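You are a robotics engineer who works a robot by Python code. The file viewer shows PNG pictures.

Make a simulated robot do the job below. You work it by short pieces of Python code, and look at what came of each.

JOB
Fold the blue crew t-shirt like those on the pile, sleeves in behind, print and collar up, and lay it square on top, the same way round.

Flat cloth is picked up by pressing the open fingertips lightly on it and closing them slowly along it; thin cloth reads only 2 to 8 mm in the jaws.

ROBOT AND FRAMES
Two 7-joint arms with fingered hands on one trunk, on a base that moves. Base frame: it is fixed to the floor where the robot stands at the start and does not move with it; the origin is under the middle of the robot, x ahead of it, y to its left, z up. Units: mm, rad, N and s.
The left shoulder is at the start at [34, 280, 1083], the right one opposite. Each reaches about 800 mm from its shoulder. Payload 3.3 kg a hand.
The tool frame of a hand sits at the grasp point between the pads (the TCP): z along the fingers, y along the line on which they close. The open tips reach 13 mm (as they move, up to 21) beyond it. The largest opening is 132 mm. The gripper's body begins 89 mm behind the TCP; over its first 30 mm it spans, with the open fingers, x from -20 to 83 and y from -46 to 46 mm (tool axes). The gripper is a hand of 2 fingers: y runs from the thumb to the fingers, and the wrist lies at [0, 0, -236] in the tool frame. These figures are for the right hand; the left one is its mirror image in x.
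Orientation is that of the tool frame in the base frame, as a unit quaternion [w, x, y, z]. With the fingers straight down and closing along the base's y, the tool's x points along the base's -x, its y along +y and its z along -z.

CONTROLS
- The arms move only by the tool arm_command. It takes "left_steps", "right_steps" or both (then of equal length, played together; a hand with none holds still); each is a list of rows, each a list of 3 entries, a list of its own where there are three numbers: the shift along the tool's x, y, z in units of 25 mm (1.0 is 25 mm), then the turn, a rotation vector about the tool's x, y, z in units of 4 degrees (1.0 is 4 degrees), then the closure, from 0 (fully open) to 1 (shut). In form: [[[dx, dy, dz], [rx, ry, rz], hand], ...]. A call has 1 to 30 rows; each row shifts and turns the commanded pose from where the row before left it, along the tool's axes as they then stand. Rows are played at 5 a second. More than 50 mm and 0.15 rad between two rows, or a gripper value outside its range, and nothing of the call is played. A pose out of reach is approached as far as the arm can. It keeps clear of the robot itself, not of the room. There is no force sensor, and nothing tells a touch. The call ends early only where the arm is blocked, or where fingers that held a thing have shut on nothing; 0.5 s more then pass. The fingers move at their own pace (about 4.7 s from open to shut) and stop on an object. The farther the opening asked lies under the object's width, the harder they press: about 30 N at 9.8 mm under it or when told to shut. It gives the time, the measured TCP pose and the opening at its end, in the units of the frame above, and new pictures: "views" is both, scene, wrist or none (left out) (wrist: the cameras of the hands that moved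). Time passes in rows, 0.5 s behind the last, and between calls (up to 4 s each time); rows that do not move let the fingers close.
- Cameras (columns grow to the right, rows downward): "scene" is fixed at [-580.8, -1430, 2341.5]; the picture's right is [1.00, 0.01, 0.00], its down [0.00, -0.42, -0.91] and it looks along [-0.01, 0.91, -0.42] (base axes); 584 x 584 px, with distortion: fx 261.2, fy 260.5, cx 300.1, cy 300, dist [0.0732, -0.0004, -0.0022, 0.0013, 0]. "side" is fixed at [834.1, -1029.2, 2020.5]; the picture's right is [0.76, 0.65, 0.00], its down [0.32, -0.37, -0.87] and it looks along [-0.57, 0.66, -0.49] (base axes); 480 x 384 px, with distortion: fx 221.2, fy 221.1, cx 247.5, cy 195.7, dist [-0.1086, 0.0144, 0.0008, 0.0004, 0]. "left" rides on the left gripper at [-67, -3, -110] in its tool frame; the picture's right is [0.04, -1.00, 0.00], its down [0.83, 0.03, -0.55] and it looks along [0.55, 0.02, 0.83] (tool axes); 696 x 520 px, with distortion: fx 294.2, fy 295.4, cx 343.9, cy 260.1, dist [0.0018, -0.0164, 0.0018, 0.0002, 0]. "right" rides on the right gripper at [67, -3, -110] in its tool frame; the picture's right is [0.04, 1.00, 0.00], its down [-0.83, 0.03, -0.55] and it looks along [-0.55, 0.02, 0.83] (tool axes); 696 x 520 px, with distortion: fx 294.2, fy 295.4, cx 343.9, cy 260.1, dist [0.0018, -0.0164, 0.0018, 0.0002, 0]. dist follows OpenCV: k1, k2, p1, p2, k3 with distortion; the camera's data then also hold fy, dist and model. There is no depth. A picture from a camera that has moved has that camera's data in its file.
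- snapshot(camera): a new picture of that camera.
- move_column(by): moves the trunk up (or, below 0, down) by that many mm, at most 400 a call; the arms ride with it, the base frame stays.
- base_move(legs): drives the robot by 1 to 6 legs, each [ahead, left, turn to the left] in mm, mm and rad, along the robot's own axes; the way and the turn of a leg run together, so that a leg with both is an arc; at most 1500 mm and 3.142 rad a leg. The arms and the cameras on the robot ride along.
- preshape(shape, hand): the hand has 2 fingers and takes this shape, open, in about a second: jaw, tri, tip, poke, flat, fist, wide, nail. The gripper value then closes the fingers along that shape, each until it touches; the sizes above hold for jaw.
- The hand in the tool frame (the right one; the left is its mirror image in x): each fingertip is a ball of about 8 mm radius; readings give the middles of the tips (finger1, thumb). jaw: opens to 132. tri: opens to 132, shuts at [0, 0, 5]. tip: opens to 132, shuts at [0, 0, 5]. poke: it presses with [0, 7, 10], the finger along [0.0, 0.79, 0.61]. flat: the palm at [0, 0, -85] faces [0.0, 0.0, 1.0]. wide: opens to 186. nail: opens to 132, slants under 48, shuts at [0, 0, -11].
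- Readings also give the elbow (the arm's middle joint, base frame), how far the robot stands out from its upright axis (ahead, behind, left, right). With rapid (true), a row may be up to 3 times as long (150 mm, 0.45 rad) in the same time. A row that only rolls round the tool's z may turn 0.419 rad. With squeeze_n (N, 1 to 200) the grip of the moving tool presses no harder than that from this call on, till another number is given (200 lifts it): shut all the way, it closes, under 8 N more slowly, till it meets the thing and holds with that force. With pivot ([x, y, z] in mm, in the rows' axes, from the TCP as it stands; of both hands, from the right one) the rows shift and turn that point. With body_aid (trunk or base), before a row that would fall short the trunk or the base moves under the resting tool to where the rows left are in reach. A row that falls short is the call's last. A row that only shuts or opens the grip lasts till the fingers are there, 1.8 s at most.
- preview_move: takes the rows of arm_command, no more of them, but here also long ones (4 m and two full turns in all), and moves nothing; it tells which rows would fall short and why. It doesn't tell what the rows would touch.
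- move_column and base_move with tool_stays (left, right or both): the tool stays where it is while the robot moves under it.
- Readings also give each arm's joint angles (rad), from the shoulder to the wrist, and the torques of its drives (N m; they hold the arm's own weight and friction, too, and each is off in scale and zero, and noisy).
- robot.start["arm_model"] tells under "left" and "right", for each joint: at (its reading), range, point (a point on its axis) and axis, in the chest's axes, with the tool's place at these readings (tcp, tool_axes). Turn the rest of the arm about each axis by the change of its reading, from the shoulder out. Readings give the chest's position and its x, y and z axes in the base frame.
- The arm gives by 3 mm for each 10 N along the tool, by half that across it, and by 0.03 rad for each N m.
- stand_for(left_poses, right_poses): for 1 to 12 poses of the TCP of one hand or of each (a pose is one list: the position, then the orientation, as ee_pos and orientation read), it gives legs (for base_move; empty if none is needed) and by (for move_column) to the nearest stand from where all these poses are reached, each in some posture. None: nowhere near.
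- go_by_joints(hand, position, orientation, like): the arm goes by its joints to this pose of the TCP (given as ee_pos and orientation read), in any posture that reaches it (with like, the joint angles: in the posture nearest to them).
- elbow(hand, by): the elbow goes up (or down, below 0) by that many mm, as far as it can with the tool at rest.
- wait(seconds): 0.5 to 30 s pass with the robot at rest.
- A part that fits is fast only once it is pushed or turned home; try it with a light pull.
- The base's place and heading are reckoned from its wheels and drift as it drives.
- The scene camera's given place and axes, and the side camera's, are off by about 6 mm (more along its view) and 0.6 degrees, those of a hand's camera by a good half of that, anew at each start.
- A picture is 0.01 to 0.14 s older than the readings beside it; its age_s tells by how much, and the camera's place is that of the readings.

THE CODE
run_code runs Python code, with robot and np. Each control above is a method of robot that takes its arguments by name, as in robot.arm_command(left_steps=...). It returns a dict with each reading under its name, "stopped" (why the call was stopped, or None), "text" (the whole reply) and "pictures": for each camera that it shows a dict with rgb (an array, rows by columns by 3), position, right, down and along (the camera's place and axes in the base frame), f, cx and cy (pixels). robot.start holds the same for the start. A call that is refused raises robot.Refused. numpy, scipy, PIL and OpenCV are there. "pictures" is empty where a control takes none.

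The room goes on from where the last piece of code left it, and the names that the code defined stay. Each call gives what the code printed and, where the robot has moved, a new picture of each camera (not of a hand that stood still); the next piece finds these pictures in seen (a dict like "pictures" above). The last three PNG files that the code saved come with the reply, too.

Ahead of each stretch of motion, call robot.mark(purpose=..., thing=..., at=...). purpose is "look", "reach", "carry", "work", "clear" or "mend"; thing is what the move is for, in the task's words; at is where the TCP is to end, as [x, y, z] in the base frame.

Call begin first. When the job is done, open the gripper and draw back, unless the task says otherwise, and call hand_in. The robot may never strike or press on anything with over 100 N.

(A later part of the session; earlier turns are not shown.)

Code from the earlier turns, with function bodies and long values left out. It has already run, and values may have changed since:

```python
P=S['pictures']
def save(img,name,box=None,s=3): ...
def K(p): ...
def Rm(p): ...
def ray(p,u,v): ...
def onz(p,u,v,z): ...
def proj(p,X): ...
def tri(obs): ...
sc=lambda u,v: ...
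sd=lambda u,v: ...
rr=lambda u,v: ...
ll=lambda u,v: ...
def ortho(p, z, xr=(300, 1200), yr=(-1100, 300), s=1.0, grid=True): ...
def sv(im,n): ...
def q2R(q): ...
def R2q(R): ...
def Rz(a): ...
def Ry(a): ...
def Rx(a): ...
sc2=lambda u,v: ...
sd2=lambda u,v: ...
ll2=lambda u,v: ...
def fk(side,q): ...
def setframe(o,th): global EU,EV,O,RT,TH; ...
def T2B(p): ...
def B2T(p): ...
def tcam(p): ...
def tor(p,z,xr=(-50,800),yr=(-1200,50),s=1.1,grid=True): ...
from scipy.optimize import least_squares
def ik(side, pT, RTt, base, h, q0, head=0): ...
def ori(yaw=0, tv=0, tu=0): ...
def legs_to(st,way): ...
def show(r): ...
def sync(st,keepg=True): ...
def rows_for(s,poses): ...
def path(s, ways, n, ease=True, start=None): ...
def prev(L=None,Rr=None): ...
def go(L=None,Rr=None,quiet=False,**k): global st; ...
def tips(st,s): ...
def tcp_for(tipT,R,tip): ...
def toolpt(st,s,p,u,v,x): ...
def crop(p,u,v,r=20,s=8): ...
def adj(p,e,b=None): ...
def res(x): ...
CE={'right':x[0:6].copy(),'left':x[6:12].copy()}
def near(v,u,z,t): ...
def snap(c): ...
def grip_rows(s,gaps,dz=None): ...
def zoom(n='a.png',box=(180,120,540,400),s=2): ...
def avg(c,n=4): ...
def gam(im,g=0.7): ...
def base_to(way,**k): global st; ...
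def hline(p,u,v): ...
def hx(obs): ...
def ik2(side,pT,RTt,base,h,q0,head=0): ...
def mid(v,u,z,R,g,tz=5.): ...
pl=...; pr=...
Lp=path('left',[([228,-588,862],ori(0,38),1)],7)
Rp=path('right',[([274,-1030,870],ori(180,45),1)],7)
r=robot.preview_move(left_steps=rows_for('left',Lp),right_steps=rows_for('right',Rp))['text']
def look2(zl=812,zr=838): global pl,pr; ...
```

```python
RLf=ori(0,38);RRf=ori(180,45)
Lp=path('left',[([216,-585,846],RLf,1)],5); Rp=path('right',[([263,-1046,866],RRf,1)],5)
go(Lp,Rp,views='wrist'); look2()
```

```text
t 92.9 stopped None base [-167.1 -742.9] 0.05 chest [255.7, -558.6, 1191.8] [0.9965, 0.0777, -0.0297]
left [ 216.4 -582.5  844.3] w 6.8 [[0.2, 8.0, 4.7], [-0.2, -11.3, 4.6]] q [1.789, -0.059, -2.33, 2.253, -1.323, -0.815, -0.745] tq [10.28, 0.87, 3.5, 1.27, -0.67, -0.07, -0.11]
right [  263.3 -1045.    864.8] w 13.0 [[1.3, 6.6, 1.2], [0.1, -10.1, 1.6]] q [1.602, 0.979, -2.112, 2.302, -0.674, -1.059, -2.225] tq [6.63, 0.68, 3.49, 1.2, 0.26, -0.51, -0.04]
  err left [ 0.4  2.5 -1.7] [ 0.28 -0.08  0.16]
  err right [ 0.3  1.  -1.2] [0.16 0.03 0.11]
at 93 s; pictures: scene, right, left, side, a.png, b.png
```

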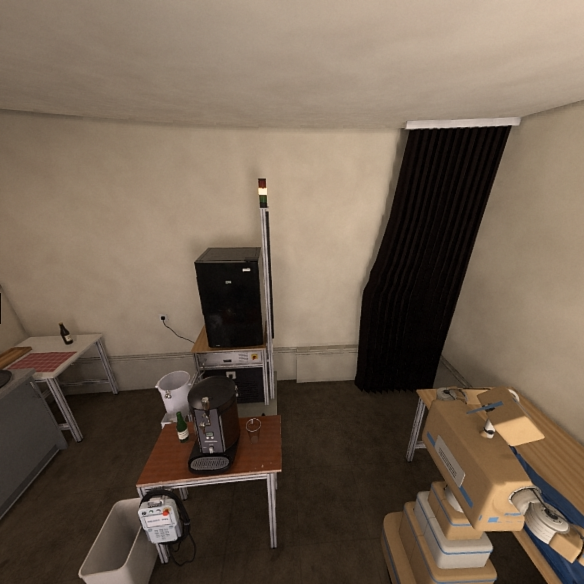

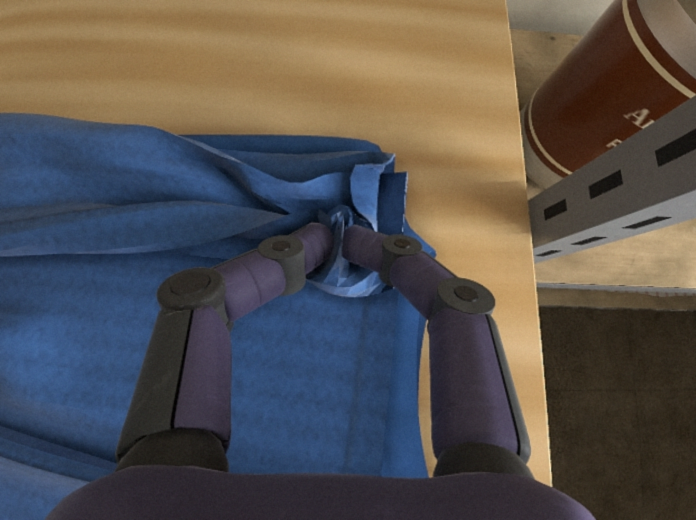

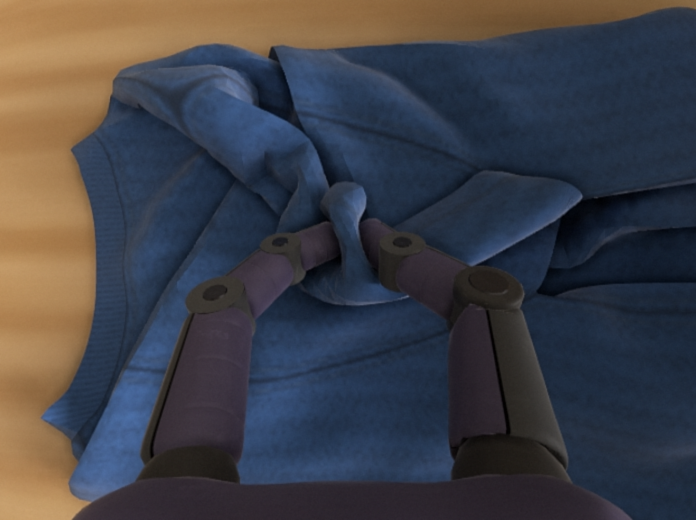

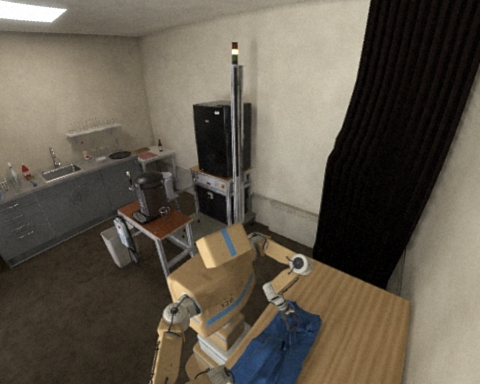

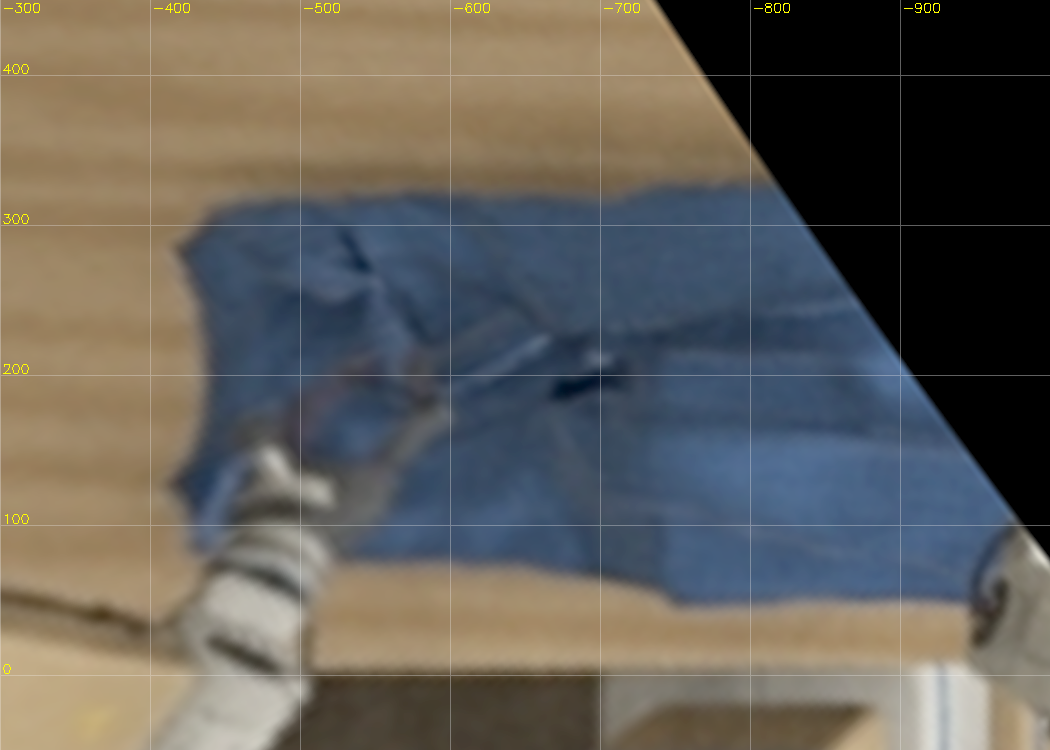

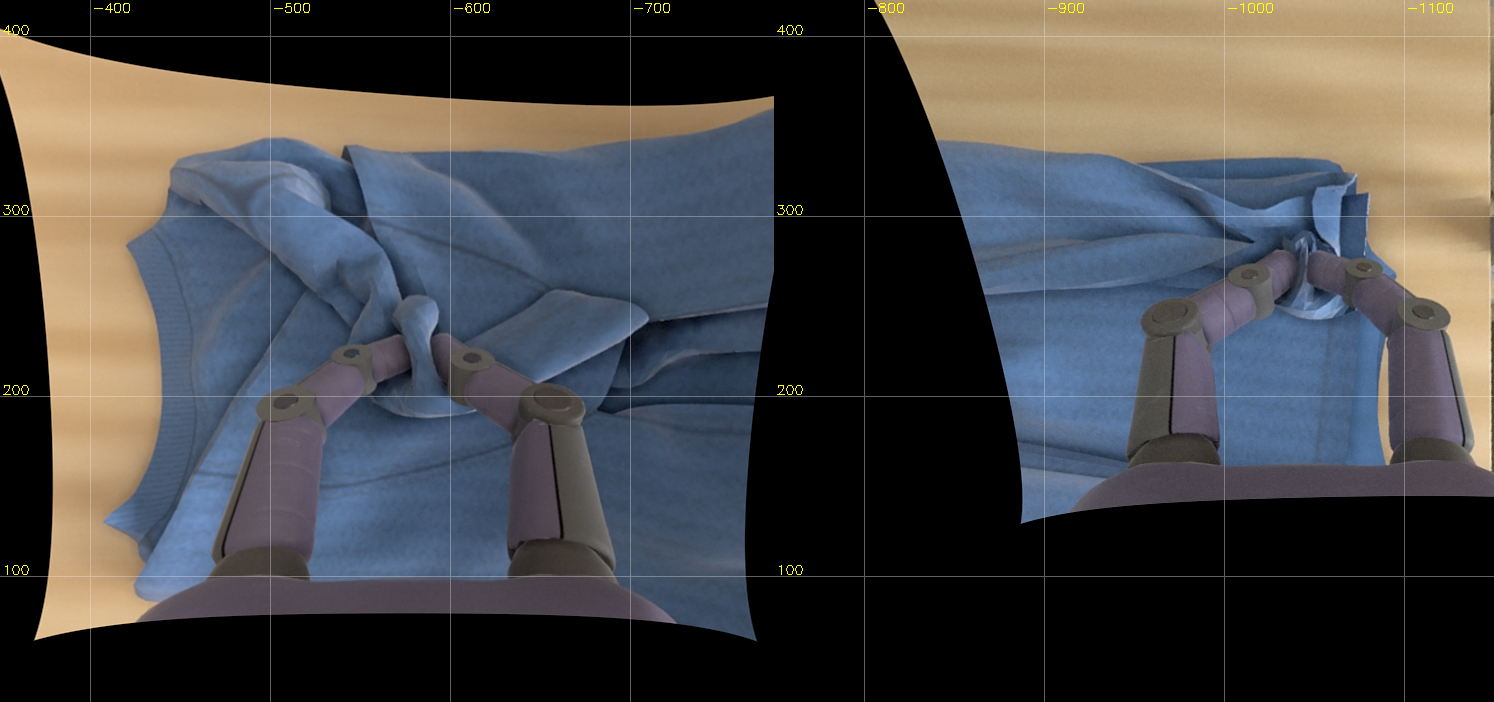

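```python
g40=1-44/132
Lp=[([216-1.5*i,-585,846+0.5*i],RLf,g40) for i in range(1,9)]
Rp=[([263-1.5*i,-1046,866+0.5*i],RRf,g40) for i in range(1,9)]
Lp+=path('left',[([200,-585,890],ori(0,36),g40),([230,-570,960],ori(0,28),g40)],7,start=(np.array(Lp[-1][0],float),RLf,g40))
Rp+=path('right',[([250,-1045,900],ori(180,40),g40),([250,-1010,975],ori(180,30),g40)],7,start=(np.array(Rp[-1][0],float),RRf,g40))
r=robot.preview_move(left_steps=rows_for('left',Lp),right_steps=rows_for('right',Rp))['text'];print(r)
if r.startswith('every row'):
    robot.mark(purpose='clear',thing='blue crew t-shirt: let go of the second fold',at=T2B(Lp[-1][0]).tolist())
    go(Lp,Rp,views='wrist'); look2()
```

```text
every row is in reach
left fingertips at the last pose, as now bent (base frame): [[626.0, -343.0, 954.0], [628.0, -362.0, 954.0]]
right fingertips at the last pose, as now bent (base frame): [[679.0, -797.0, 972.0], [678.0, -780.0, 972.0]]
t 96.6 stopped None base [-167.1 -742.9] 0.05 chest [255.8, -557.9, 1192.2] [0.9965, 0.0777, -0.0297]
left [ 229.9 -567.4  958.4] w 44.0 [[-0.1, 31.2, 4.7], [0.9, -30.8, 4.8]] q [2.176, 0.309, -2.065, 2.316, -1.157, -0.246, -1.211] tq [9.87, 0.63, 4.38, -0.81, -0.29, -0.33, -0.03]
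right [  250.5 -1008.4   974.6] w 44.5 [[-0.2, 30.3, 5.3], [-0.3, -30.7, 4.4]] q [2.126, 0.714, -1.983, 2.351, -1.272, -0.283, -1.548] tq [7.54, -1.67, 3.8, -2.0, 0.05, -0.45, -0.05]
  err left [-0.1  2.6 -1.6] [ 0.   -0.02 -0.05]
  err right [ 0.5  1.6 -0.4] [ 0.01 -0.05  0.09]
at 97 s; pictures: scene, right, left, side, a.png, b.png
```

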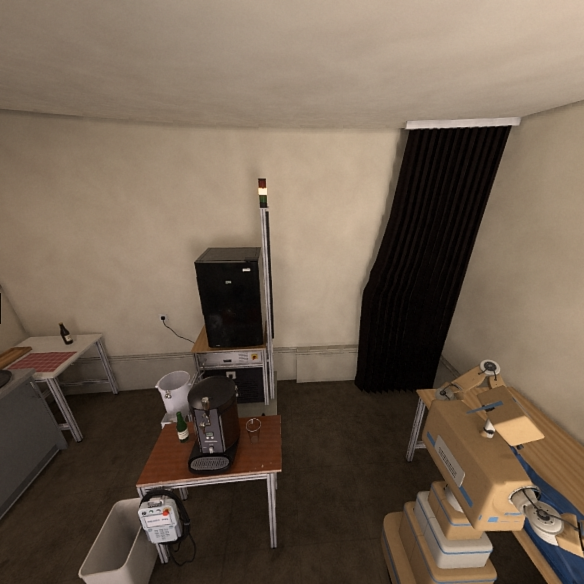

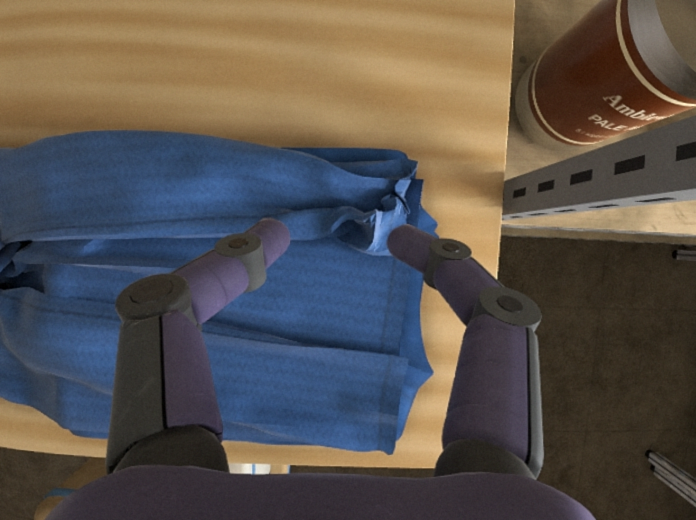

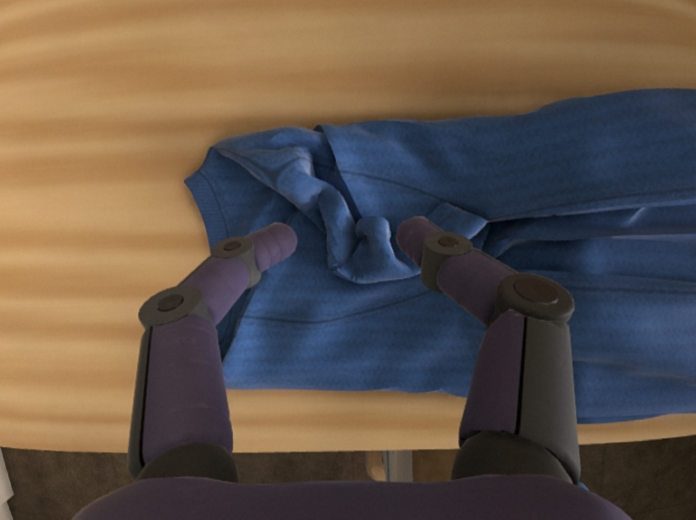

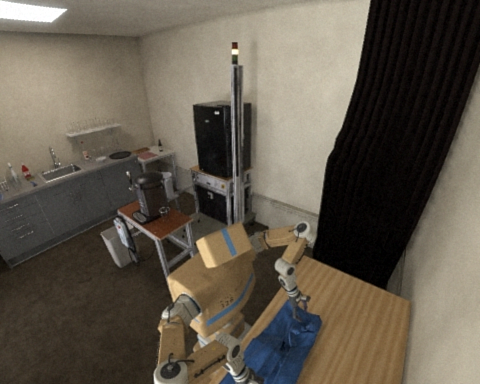

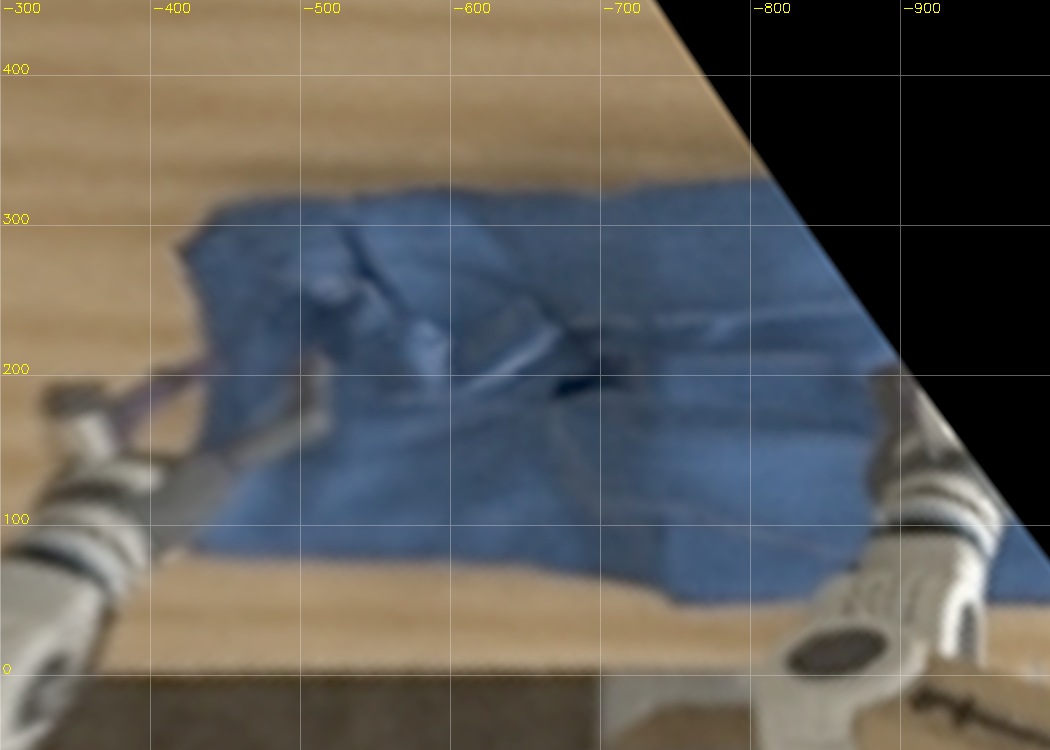

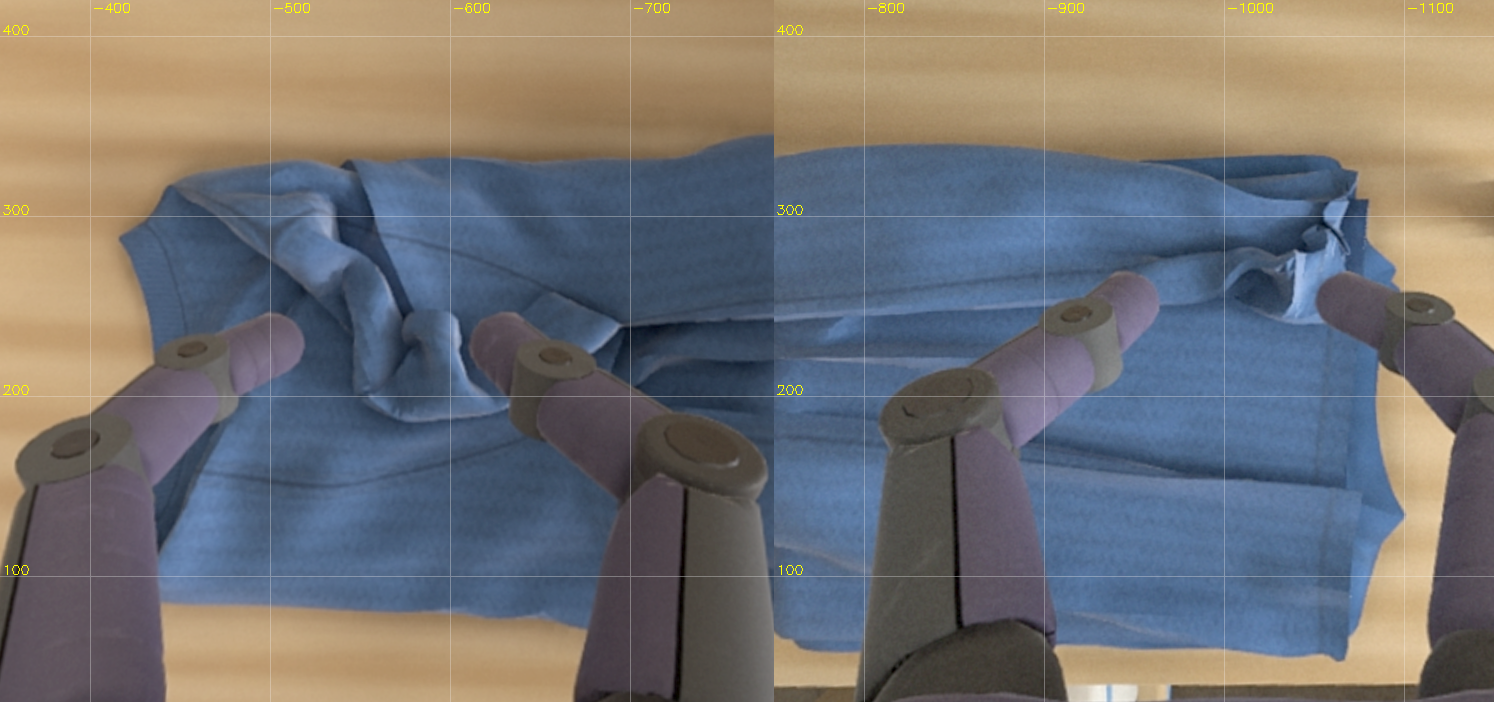

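```python
pl=avg('left',4);pr=avg('right',4);PL5=pl;PR5=pr
save(gam(pl['rgb'],0.6),'a.png',(160,80,560,400),3.2)
save(gam(pr['rgb'],0.6),'b.png',(200,110,480,330),4)
save(gam(avg('side',6)['rgb'],0.6),'c.png',(235,285,335,384),10)
```

```text
at 97 s; pictures: a.png, b.png, c.png
```

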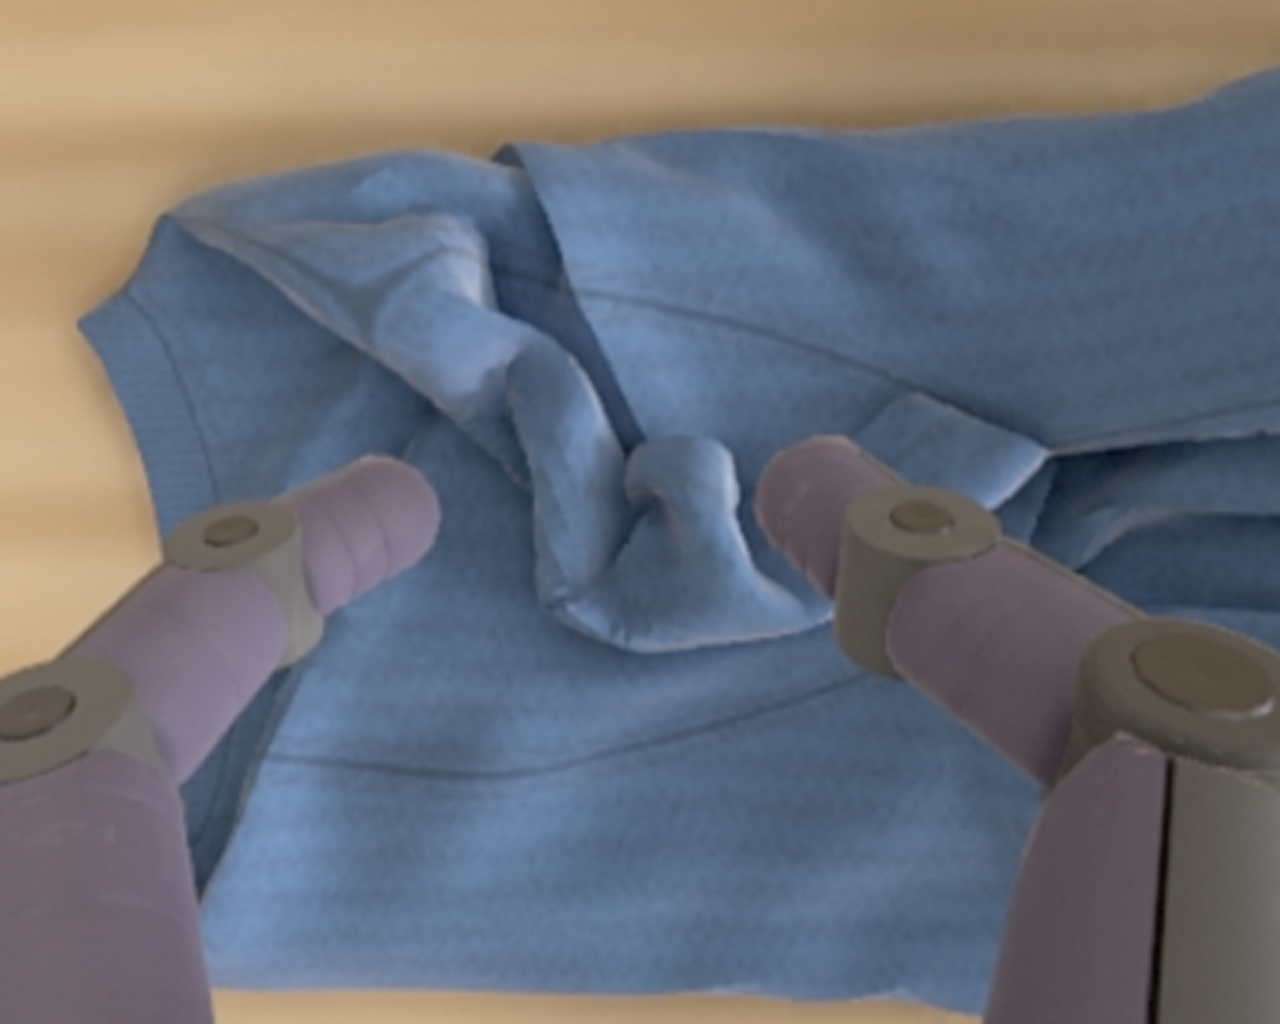

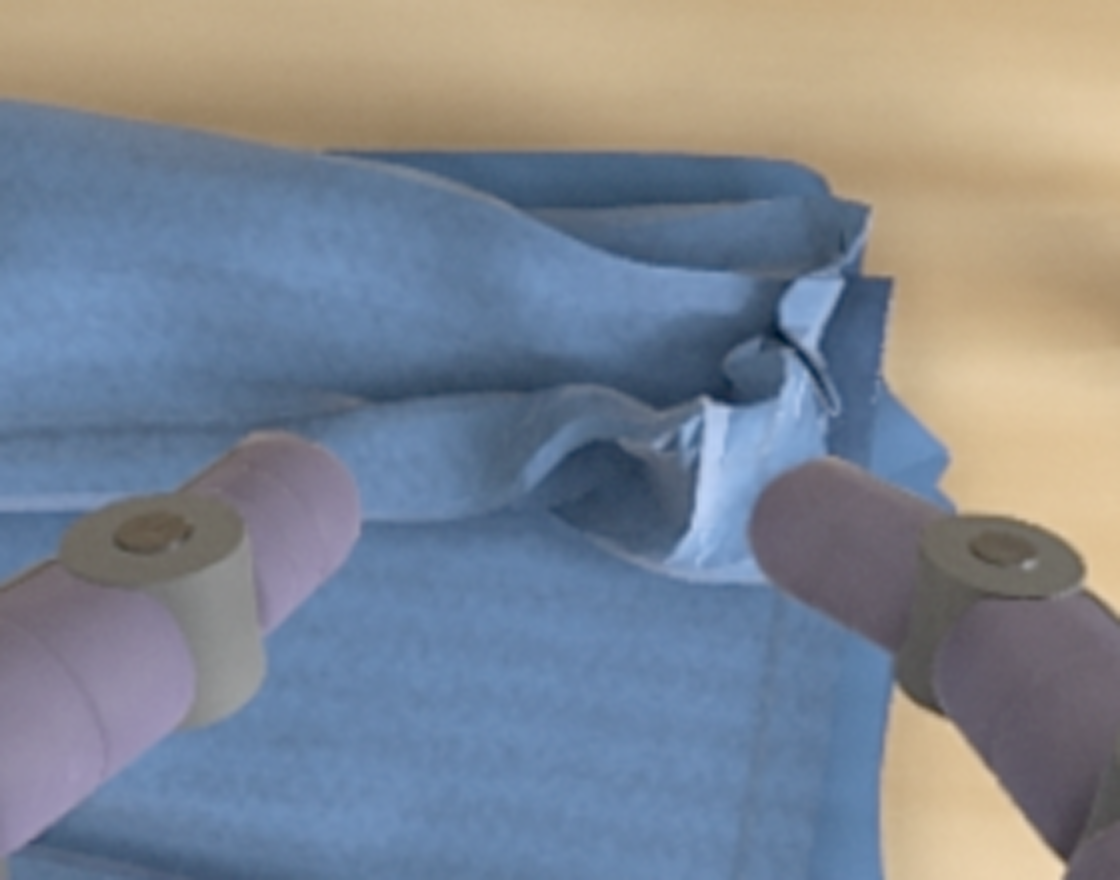

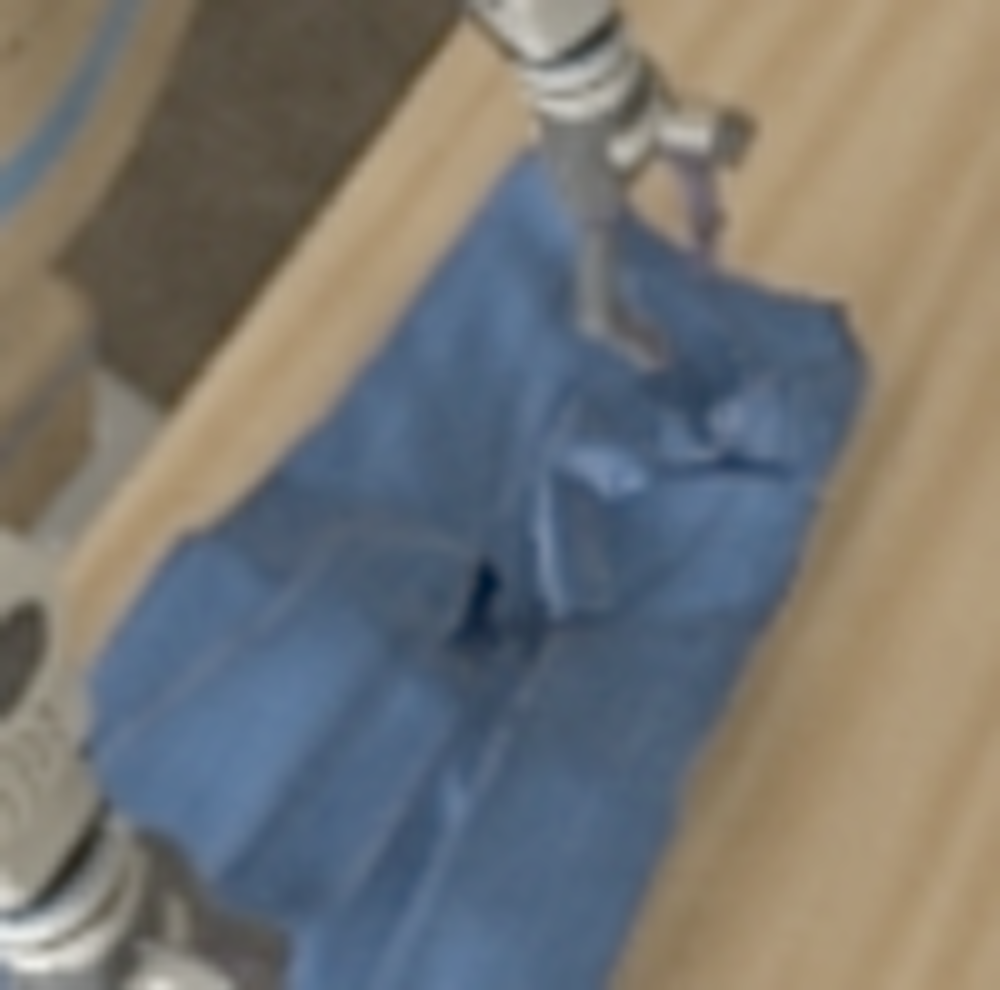

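```python
# calibrate side camera on the start shirt corners
pts=[([3.8,-200,802],sd(515,208)),([136,-313,802],sd(560,307)),([633,-305.6,802],sd(965,511)),([304.7,-23,802],sd(757,226)),([460.6,-21.7,802],sd(869,274))]
def rs(e): return np.r_[e[:3]/0.01,e[3:]/6,np.concatenate([(proj(adj(P['side'],e),T2B(X))[0]-o[1:])/0.4 for X,o in pts])]
es=least_squares(rs,np.zeros(6),x_scale='jac');print(es.x,es.fun[6:].round(1)); CE['side']=es.x
ps=avg('side',6)
def T3(o): X,r=tri(o); return B2T(X).round(),r
c=lambda a,b:(ps,235+(a+.5)/10-.5,285+(b+.5)/10-.5)
l=lambda a,b:(PL5,160+(a+.5)/3.2-.5,80+(b+.5)/3.2-.5)
print('knob',T3([c(615,472),l(685,480)]))
print('roll',T3([c(735,420),l(465,260)]))
print('armpit',T3([c(552,612),l(1050,453)]))
print('collar tip',T3([c(843,305),l(78,322)]))
print('floor legs',B2T(onz(PR5,650,453,0)).round(),B2T(onz(PR5,675,255,0)).round())
for z in [130,170,210]: print(z,[B2T(onz(P['left'],u,v,z)).round(0)-B2T([0,0,0]).round(0) for u,v in [(287,150),(438,140),(360,120)]], onz(P['left'],287,150,z).round(),onz(P['left'],438,140,z).round(),onz(P['left'],360,120,z).round(),onz(P['left'],298,130,z).round())
print(tri([sc2(300,978),sd2(205,897)]))
```

```text
[-0.00143941 -0.00037005 -0.00919535  0.58926333  1.5094963   1.00094581] [-1.7  0.2  1.3  0.9 -1.1 -0.5  0.9 -0.7  0.7  0.1]
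knob (array([ 232., -590.,  826.]), [[0.7, 0.3], [0.9, 4.0]])
roll (array([ 280., -543.,  864.]), [[1.7, -0.3], [7.9, 10.5]])
armpit (array([ 238., -683.,  838.]), [[0.1, 0.0], [0.1, 0.6]])
collar tip (array([ 290., -412.,  805.]), [[-0.1, 0.1], [-0.7, -0.3]])
floor legs [ -570. -2345.     0.] [  255. -2332.     0.]
130 [array([187., 239., 130.]), array([ 161., -282.,  130.]), array([253., -22., 130.])] [169. 252. 130.] [ 182. -269.  130.] [254.  -3. 130.] [232. 205. 130.]
170 [array([196., 230., 170.]), array([ 171., -271.,  170.]), array([259., -21., 170.])] [178. 244. 170.] [ 190. -258.  170.] [260.  -2. 170.] [238. 199. 170.]
210 [array([204., 221., 210.]), array([ 180., -260.,  210.]), array([265., -20., 210.])] [187. 236. 210.] [ 199. -246.  210.] [266.  -0. 210.] [245. 193. 210.]
(array([  -4.8, -238.6,  106.4]), [[0.4, 1.2], [0.4, -0.7]])
at 97 s; pictures: none, as the robot has not moved
```

```python
gL=1-13/132; gR=1-16/132
RL0=ori(0,0);RR0=ori(180,0)
Lp=path('left',[mid(268,-588,880,ori(0,5),gL),mid(268,-590,840,RL0,gL)],10)
Rp=path('right',[mid(303,-1040,915,ori(180,5),gR),mid(305,-1044,880,RR0,gR)],10)
r=robot.preview_move(left_steps=rows_for('left',Lp),right_steps=rows_for('right',Rp))['text'];print(r)
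if r.startswith('every row'):
    robot.mark(purpose='mend',thing='blue crew t-shirt: smooth the sleeve tip and hem corner',at=T2B([120,-582,825]).tolist())
    go(Lp,Rp,views='wrist')
    pl=avg('left',3);pr=avg('right',3)
    zoom('a.png',(160,140,560,480),2)
```

```text
every row is in reach
left fingertips at the last pose, as now bent (base frame): [[663.0, -338.0, 838.0], [667.0, -399.0, 838.0]]
right fingertips at the last pose, as now bent (base frame): [[738.0, -849.0, 879.0], [733.0, -789.0, 879.0]]
t 99.1 stopped None base [-167.1 -742.9] 0.05 chest [257.0, -557.7, 1192.3] [0.9965, 0.0777, -0.0306]
left [ 268.5 -587.9  843. ] w 13.0 [[-0.5, 14.6, 5.2], [-0.1, -14.5, 5.1]] q [1.82, 0.157, -2.173, 1.47, -1.025, 0.269, -1.826] tq [13.52, 0.99, 4.81, -1.21, -0.09, 0.16, -0.11]
right [  305.7 -1043.1   884.4] w 14.5 [[-0.1, 16.1, 5.3], [0.0, -17.0, 5.3]] q [1.857, 0.483, -2.103, 1.358, -1.215, 0.302, -2.272] tq [11.46, -0.64, 4.01, -1.87, 0.07, -0.1, 0.02]
  err left [ 0.5  2.1 -2. ] [ 0.11 -0.12 -0.06]
  err right [ 0.7  0.9 -0.6] [-0.23 -0.11  0.06]
at 99 s; pictures: scene, right, left, side, a.png
```

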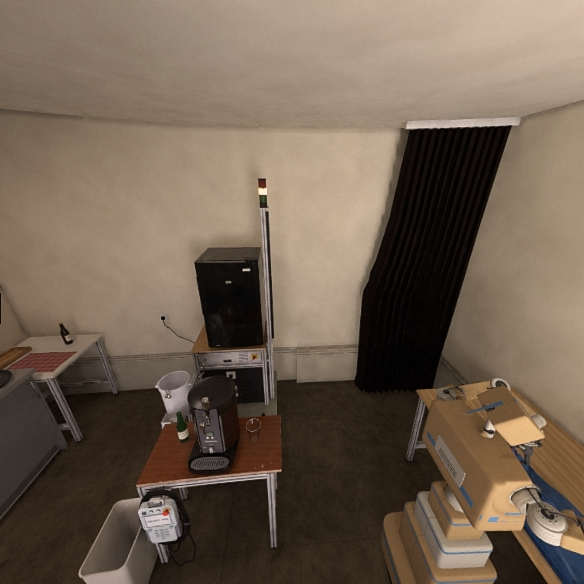

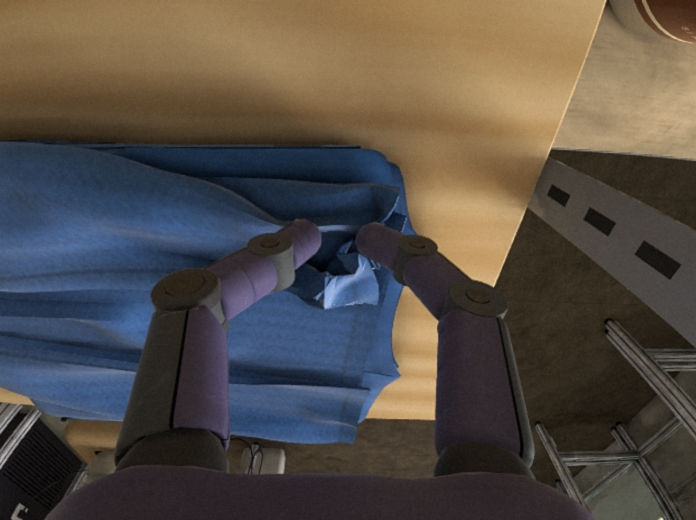

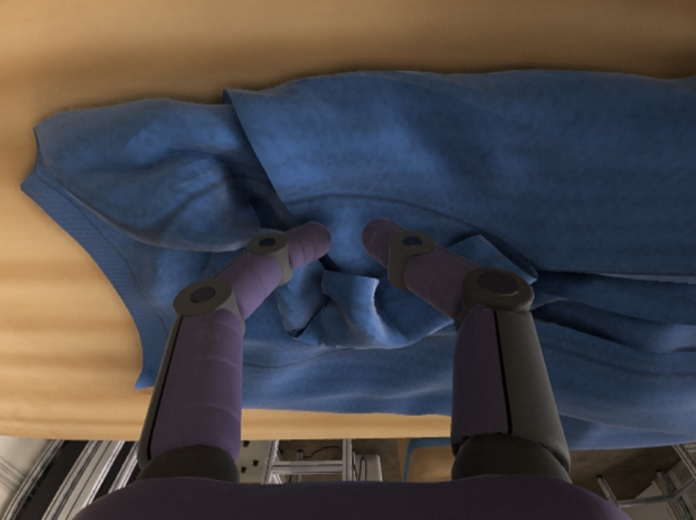

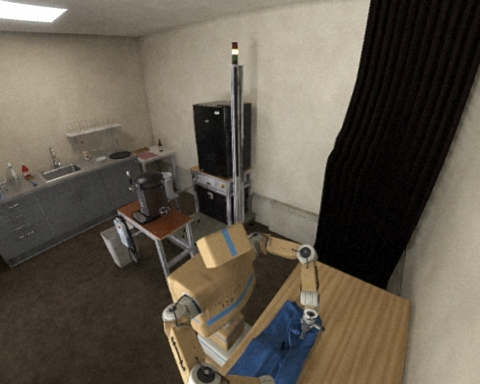

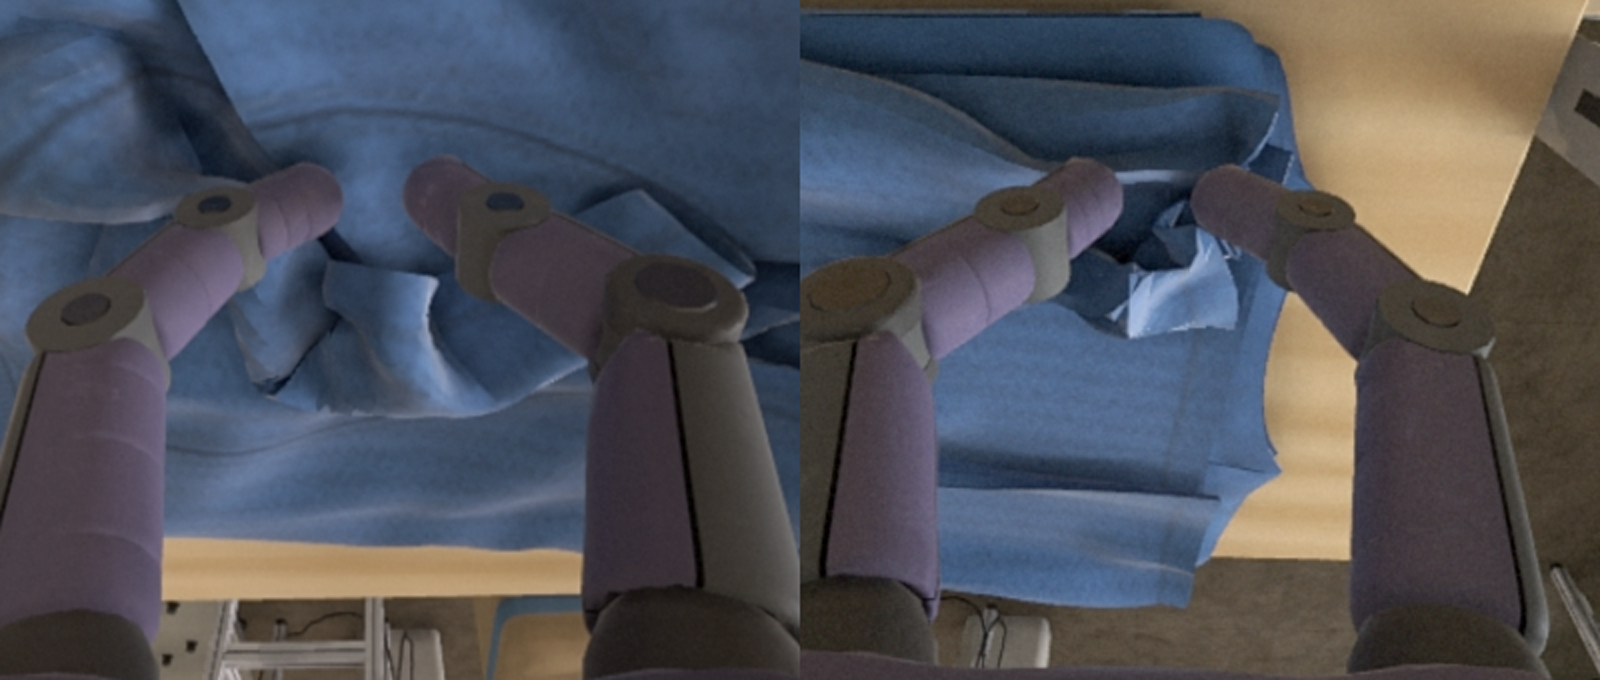

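```python
for n,a,b in [('knob L',(325,272),(358,219)),('knob R',(378,278),(388,220)),('crease',(296,335),(333,268)),('pleat',(224,90),(316,128)),('slv low',(480,235),(446,203)),('armpit',(537,278),(488,222)),('corner',(34,128),(211,147)),('coltip',(21,187),(184,180))]:
    print(n,T3([(pl,*a),(PL5,*b)]))
for n,a,b in [('ridge low',(324,308),(366,252)),('ridge top',(325,276),(376,210)),('fold corner',(399,187),(417,161)),('base corner',(404,215),(422,179)),('flap1 corner',(369,389),(408,358)),('near corner',(353,443),(394,453))]:
    print(n,T3([(pr,*a),(PR5,*b)]))
```

```text
knob L (array([ 245., -576.,  831.]), [[-0.3, -0.0], [0.1, 0.0]])
knob R (array([ 243., -602.,  835.]), [[-1.9, -0.1], [1.1, -0.0]])
crease (array([ 204., -554.,  835.]), [[-2.7, -0.3], [1.8, 0.4]])
pleat (array([ 327., -542.,  817.]), [[1.3, 0.7], [-0.5, -0.4]])
slv low (array([ 257., -656.,  819.]), [[-2.2, 0.2], [1.2, -0.4]])
armpit (array([ 238., -685.,  833.]), [[1.0, -0.0], [-0.6, 0.2]])
corner (array([ 318., -442.,  807.]), [[-0.1, -0.0], [0.0, 0.0]])
coltip (array([ 290., -412.,  804.]), [[-1.1, -0.4], [0.4, 0.4]])
ridge low (array([  243., -1033.,   856.]), [[-3.2, -0.7], [2.4, 0.5]])
ridge top (array([  277., -1036.,   869.]), [[0.1, 0.0], [-0.1, 0.0]])
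fold corner (array([  321., -1071.,   851.]), [[-0.8, -0.1], [0.5, 0.1]])
base corner (array([  306., -1076.,   852.]), [[-0.6, -0.1], [0.4, 0.0]])
flap1 corner (array([  153., -1072.,   853.]), [[-0.0, -0.0], [0.0, 0.0]])
near corner (array([   67., -1065.,   855.]), [[-0.3, -0.1], [0.3, 0.1]])
at 99 s; pictures: none, as the robot has not moved
```

```python
Lp=path('left',[mid(266,-590,824,RL0,gL),mid(252,-590,820.5,RL0,gL),mid(175,-588,820.5,RL0,gL)],11)
Rp=path('right',[mid(303,-1046,862,RR0,gR),mid(294,-1046,857,RR0,gR),mid(240,-1047,857,RR0,gR)],11)
go(Lp,Rp,views='wrist')
zoom('a.png',(130,60,580,440),1.8)
```

```text
t 101.8 stopped None base [-167.1 -742.9] 0.05 chest [256.3, -558.0, 1196.6] [0.9966, 0.0777, -0.0291]
left [ 175.6 -585.5  823.7] w 13.2 [[-0.5, 14.6, 5.2], [-0.1, -14.5, 5.1]] q [1.784, 0.251, -2.138, 1.911, -1.023, 0.0, -1.538] tq [11.73, 1.05, 4.97, 0.17, -0.1, 0.28, -0.11]
right [  240.9 -1046.2   861.5] w 14.5 [[-0.1, 16.1, 5.3], [0.0, -17.0, 5.3]] q [1.824, 0.656, -2.065, 1.735, -1.194, 0.113, -2.082] tq [9.44, -1.66, 4.06, -1.31, -0.03, 0.03, -0.03]
  err left [ 0.6  2.5 -1.8] [ 0.11 -0.23 -0.06]
  err right [ 0.9  0.8 -0.5] [-0.24 -0.22  0.06]
at 102 s; pictures: scene, right, left, side, a.png
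```

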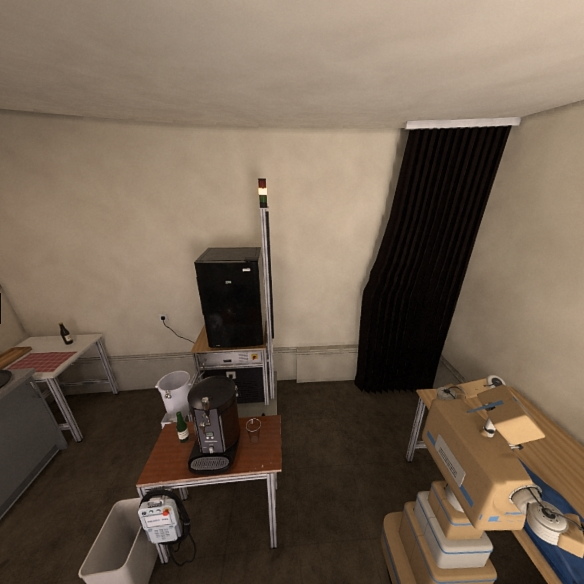

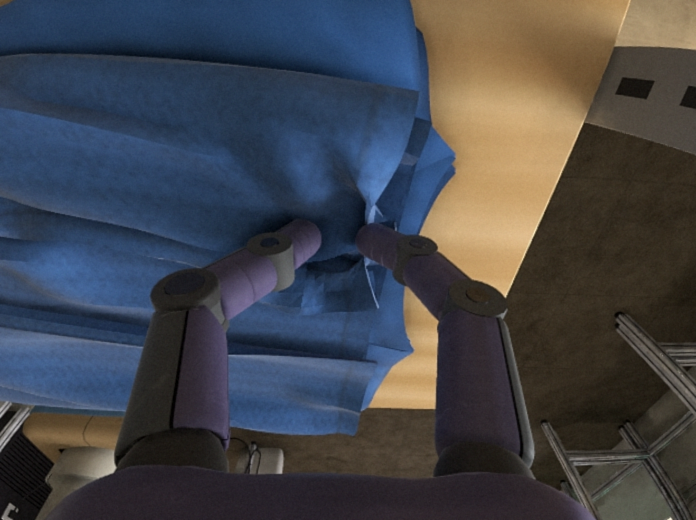

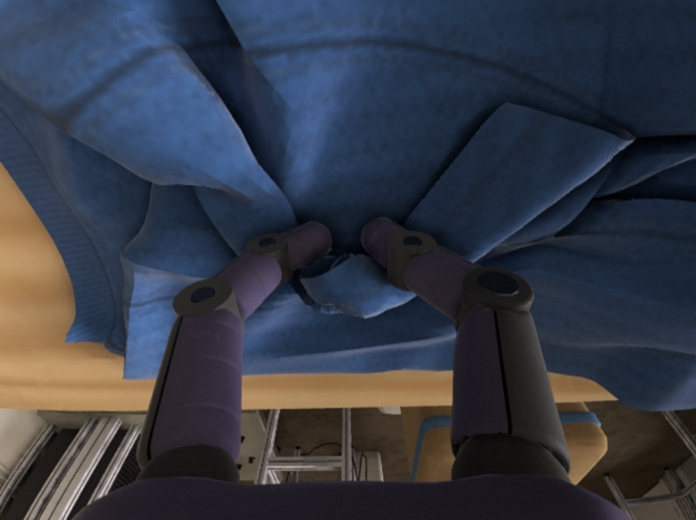

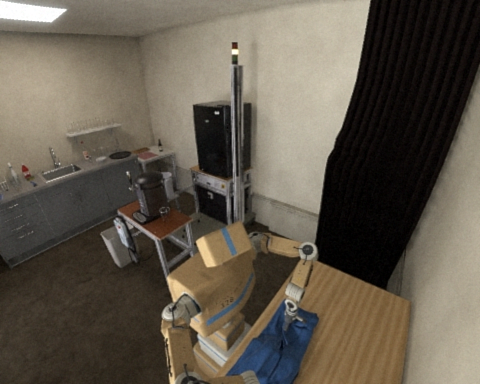

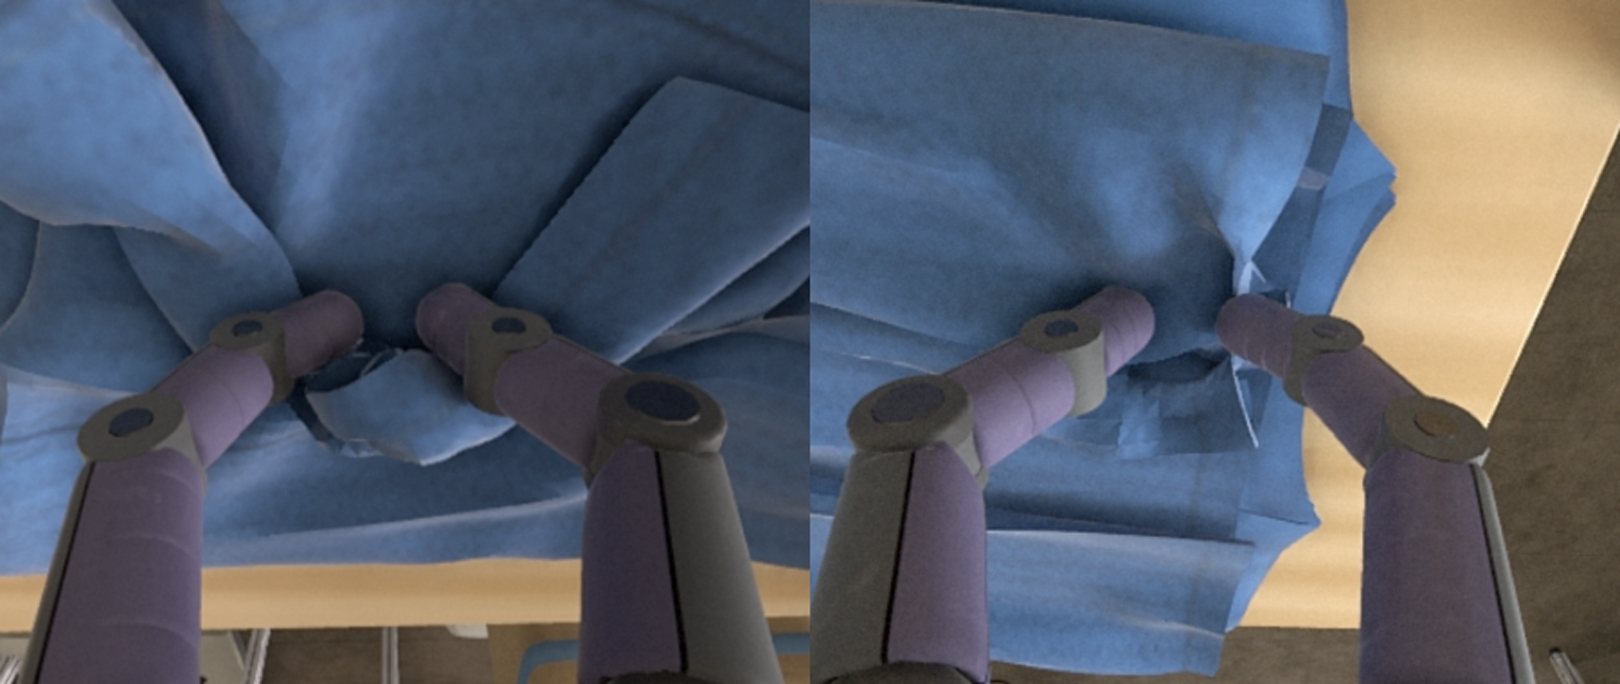

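```python
look2(812,848)
```

```text
at 102 s; pictures: a.png, b.png
```

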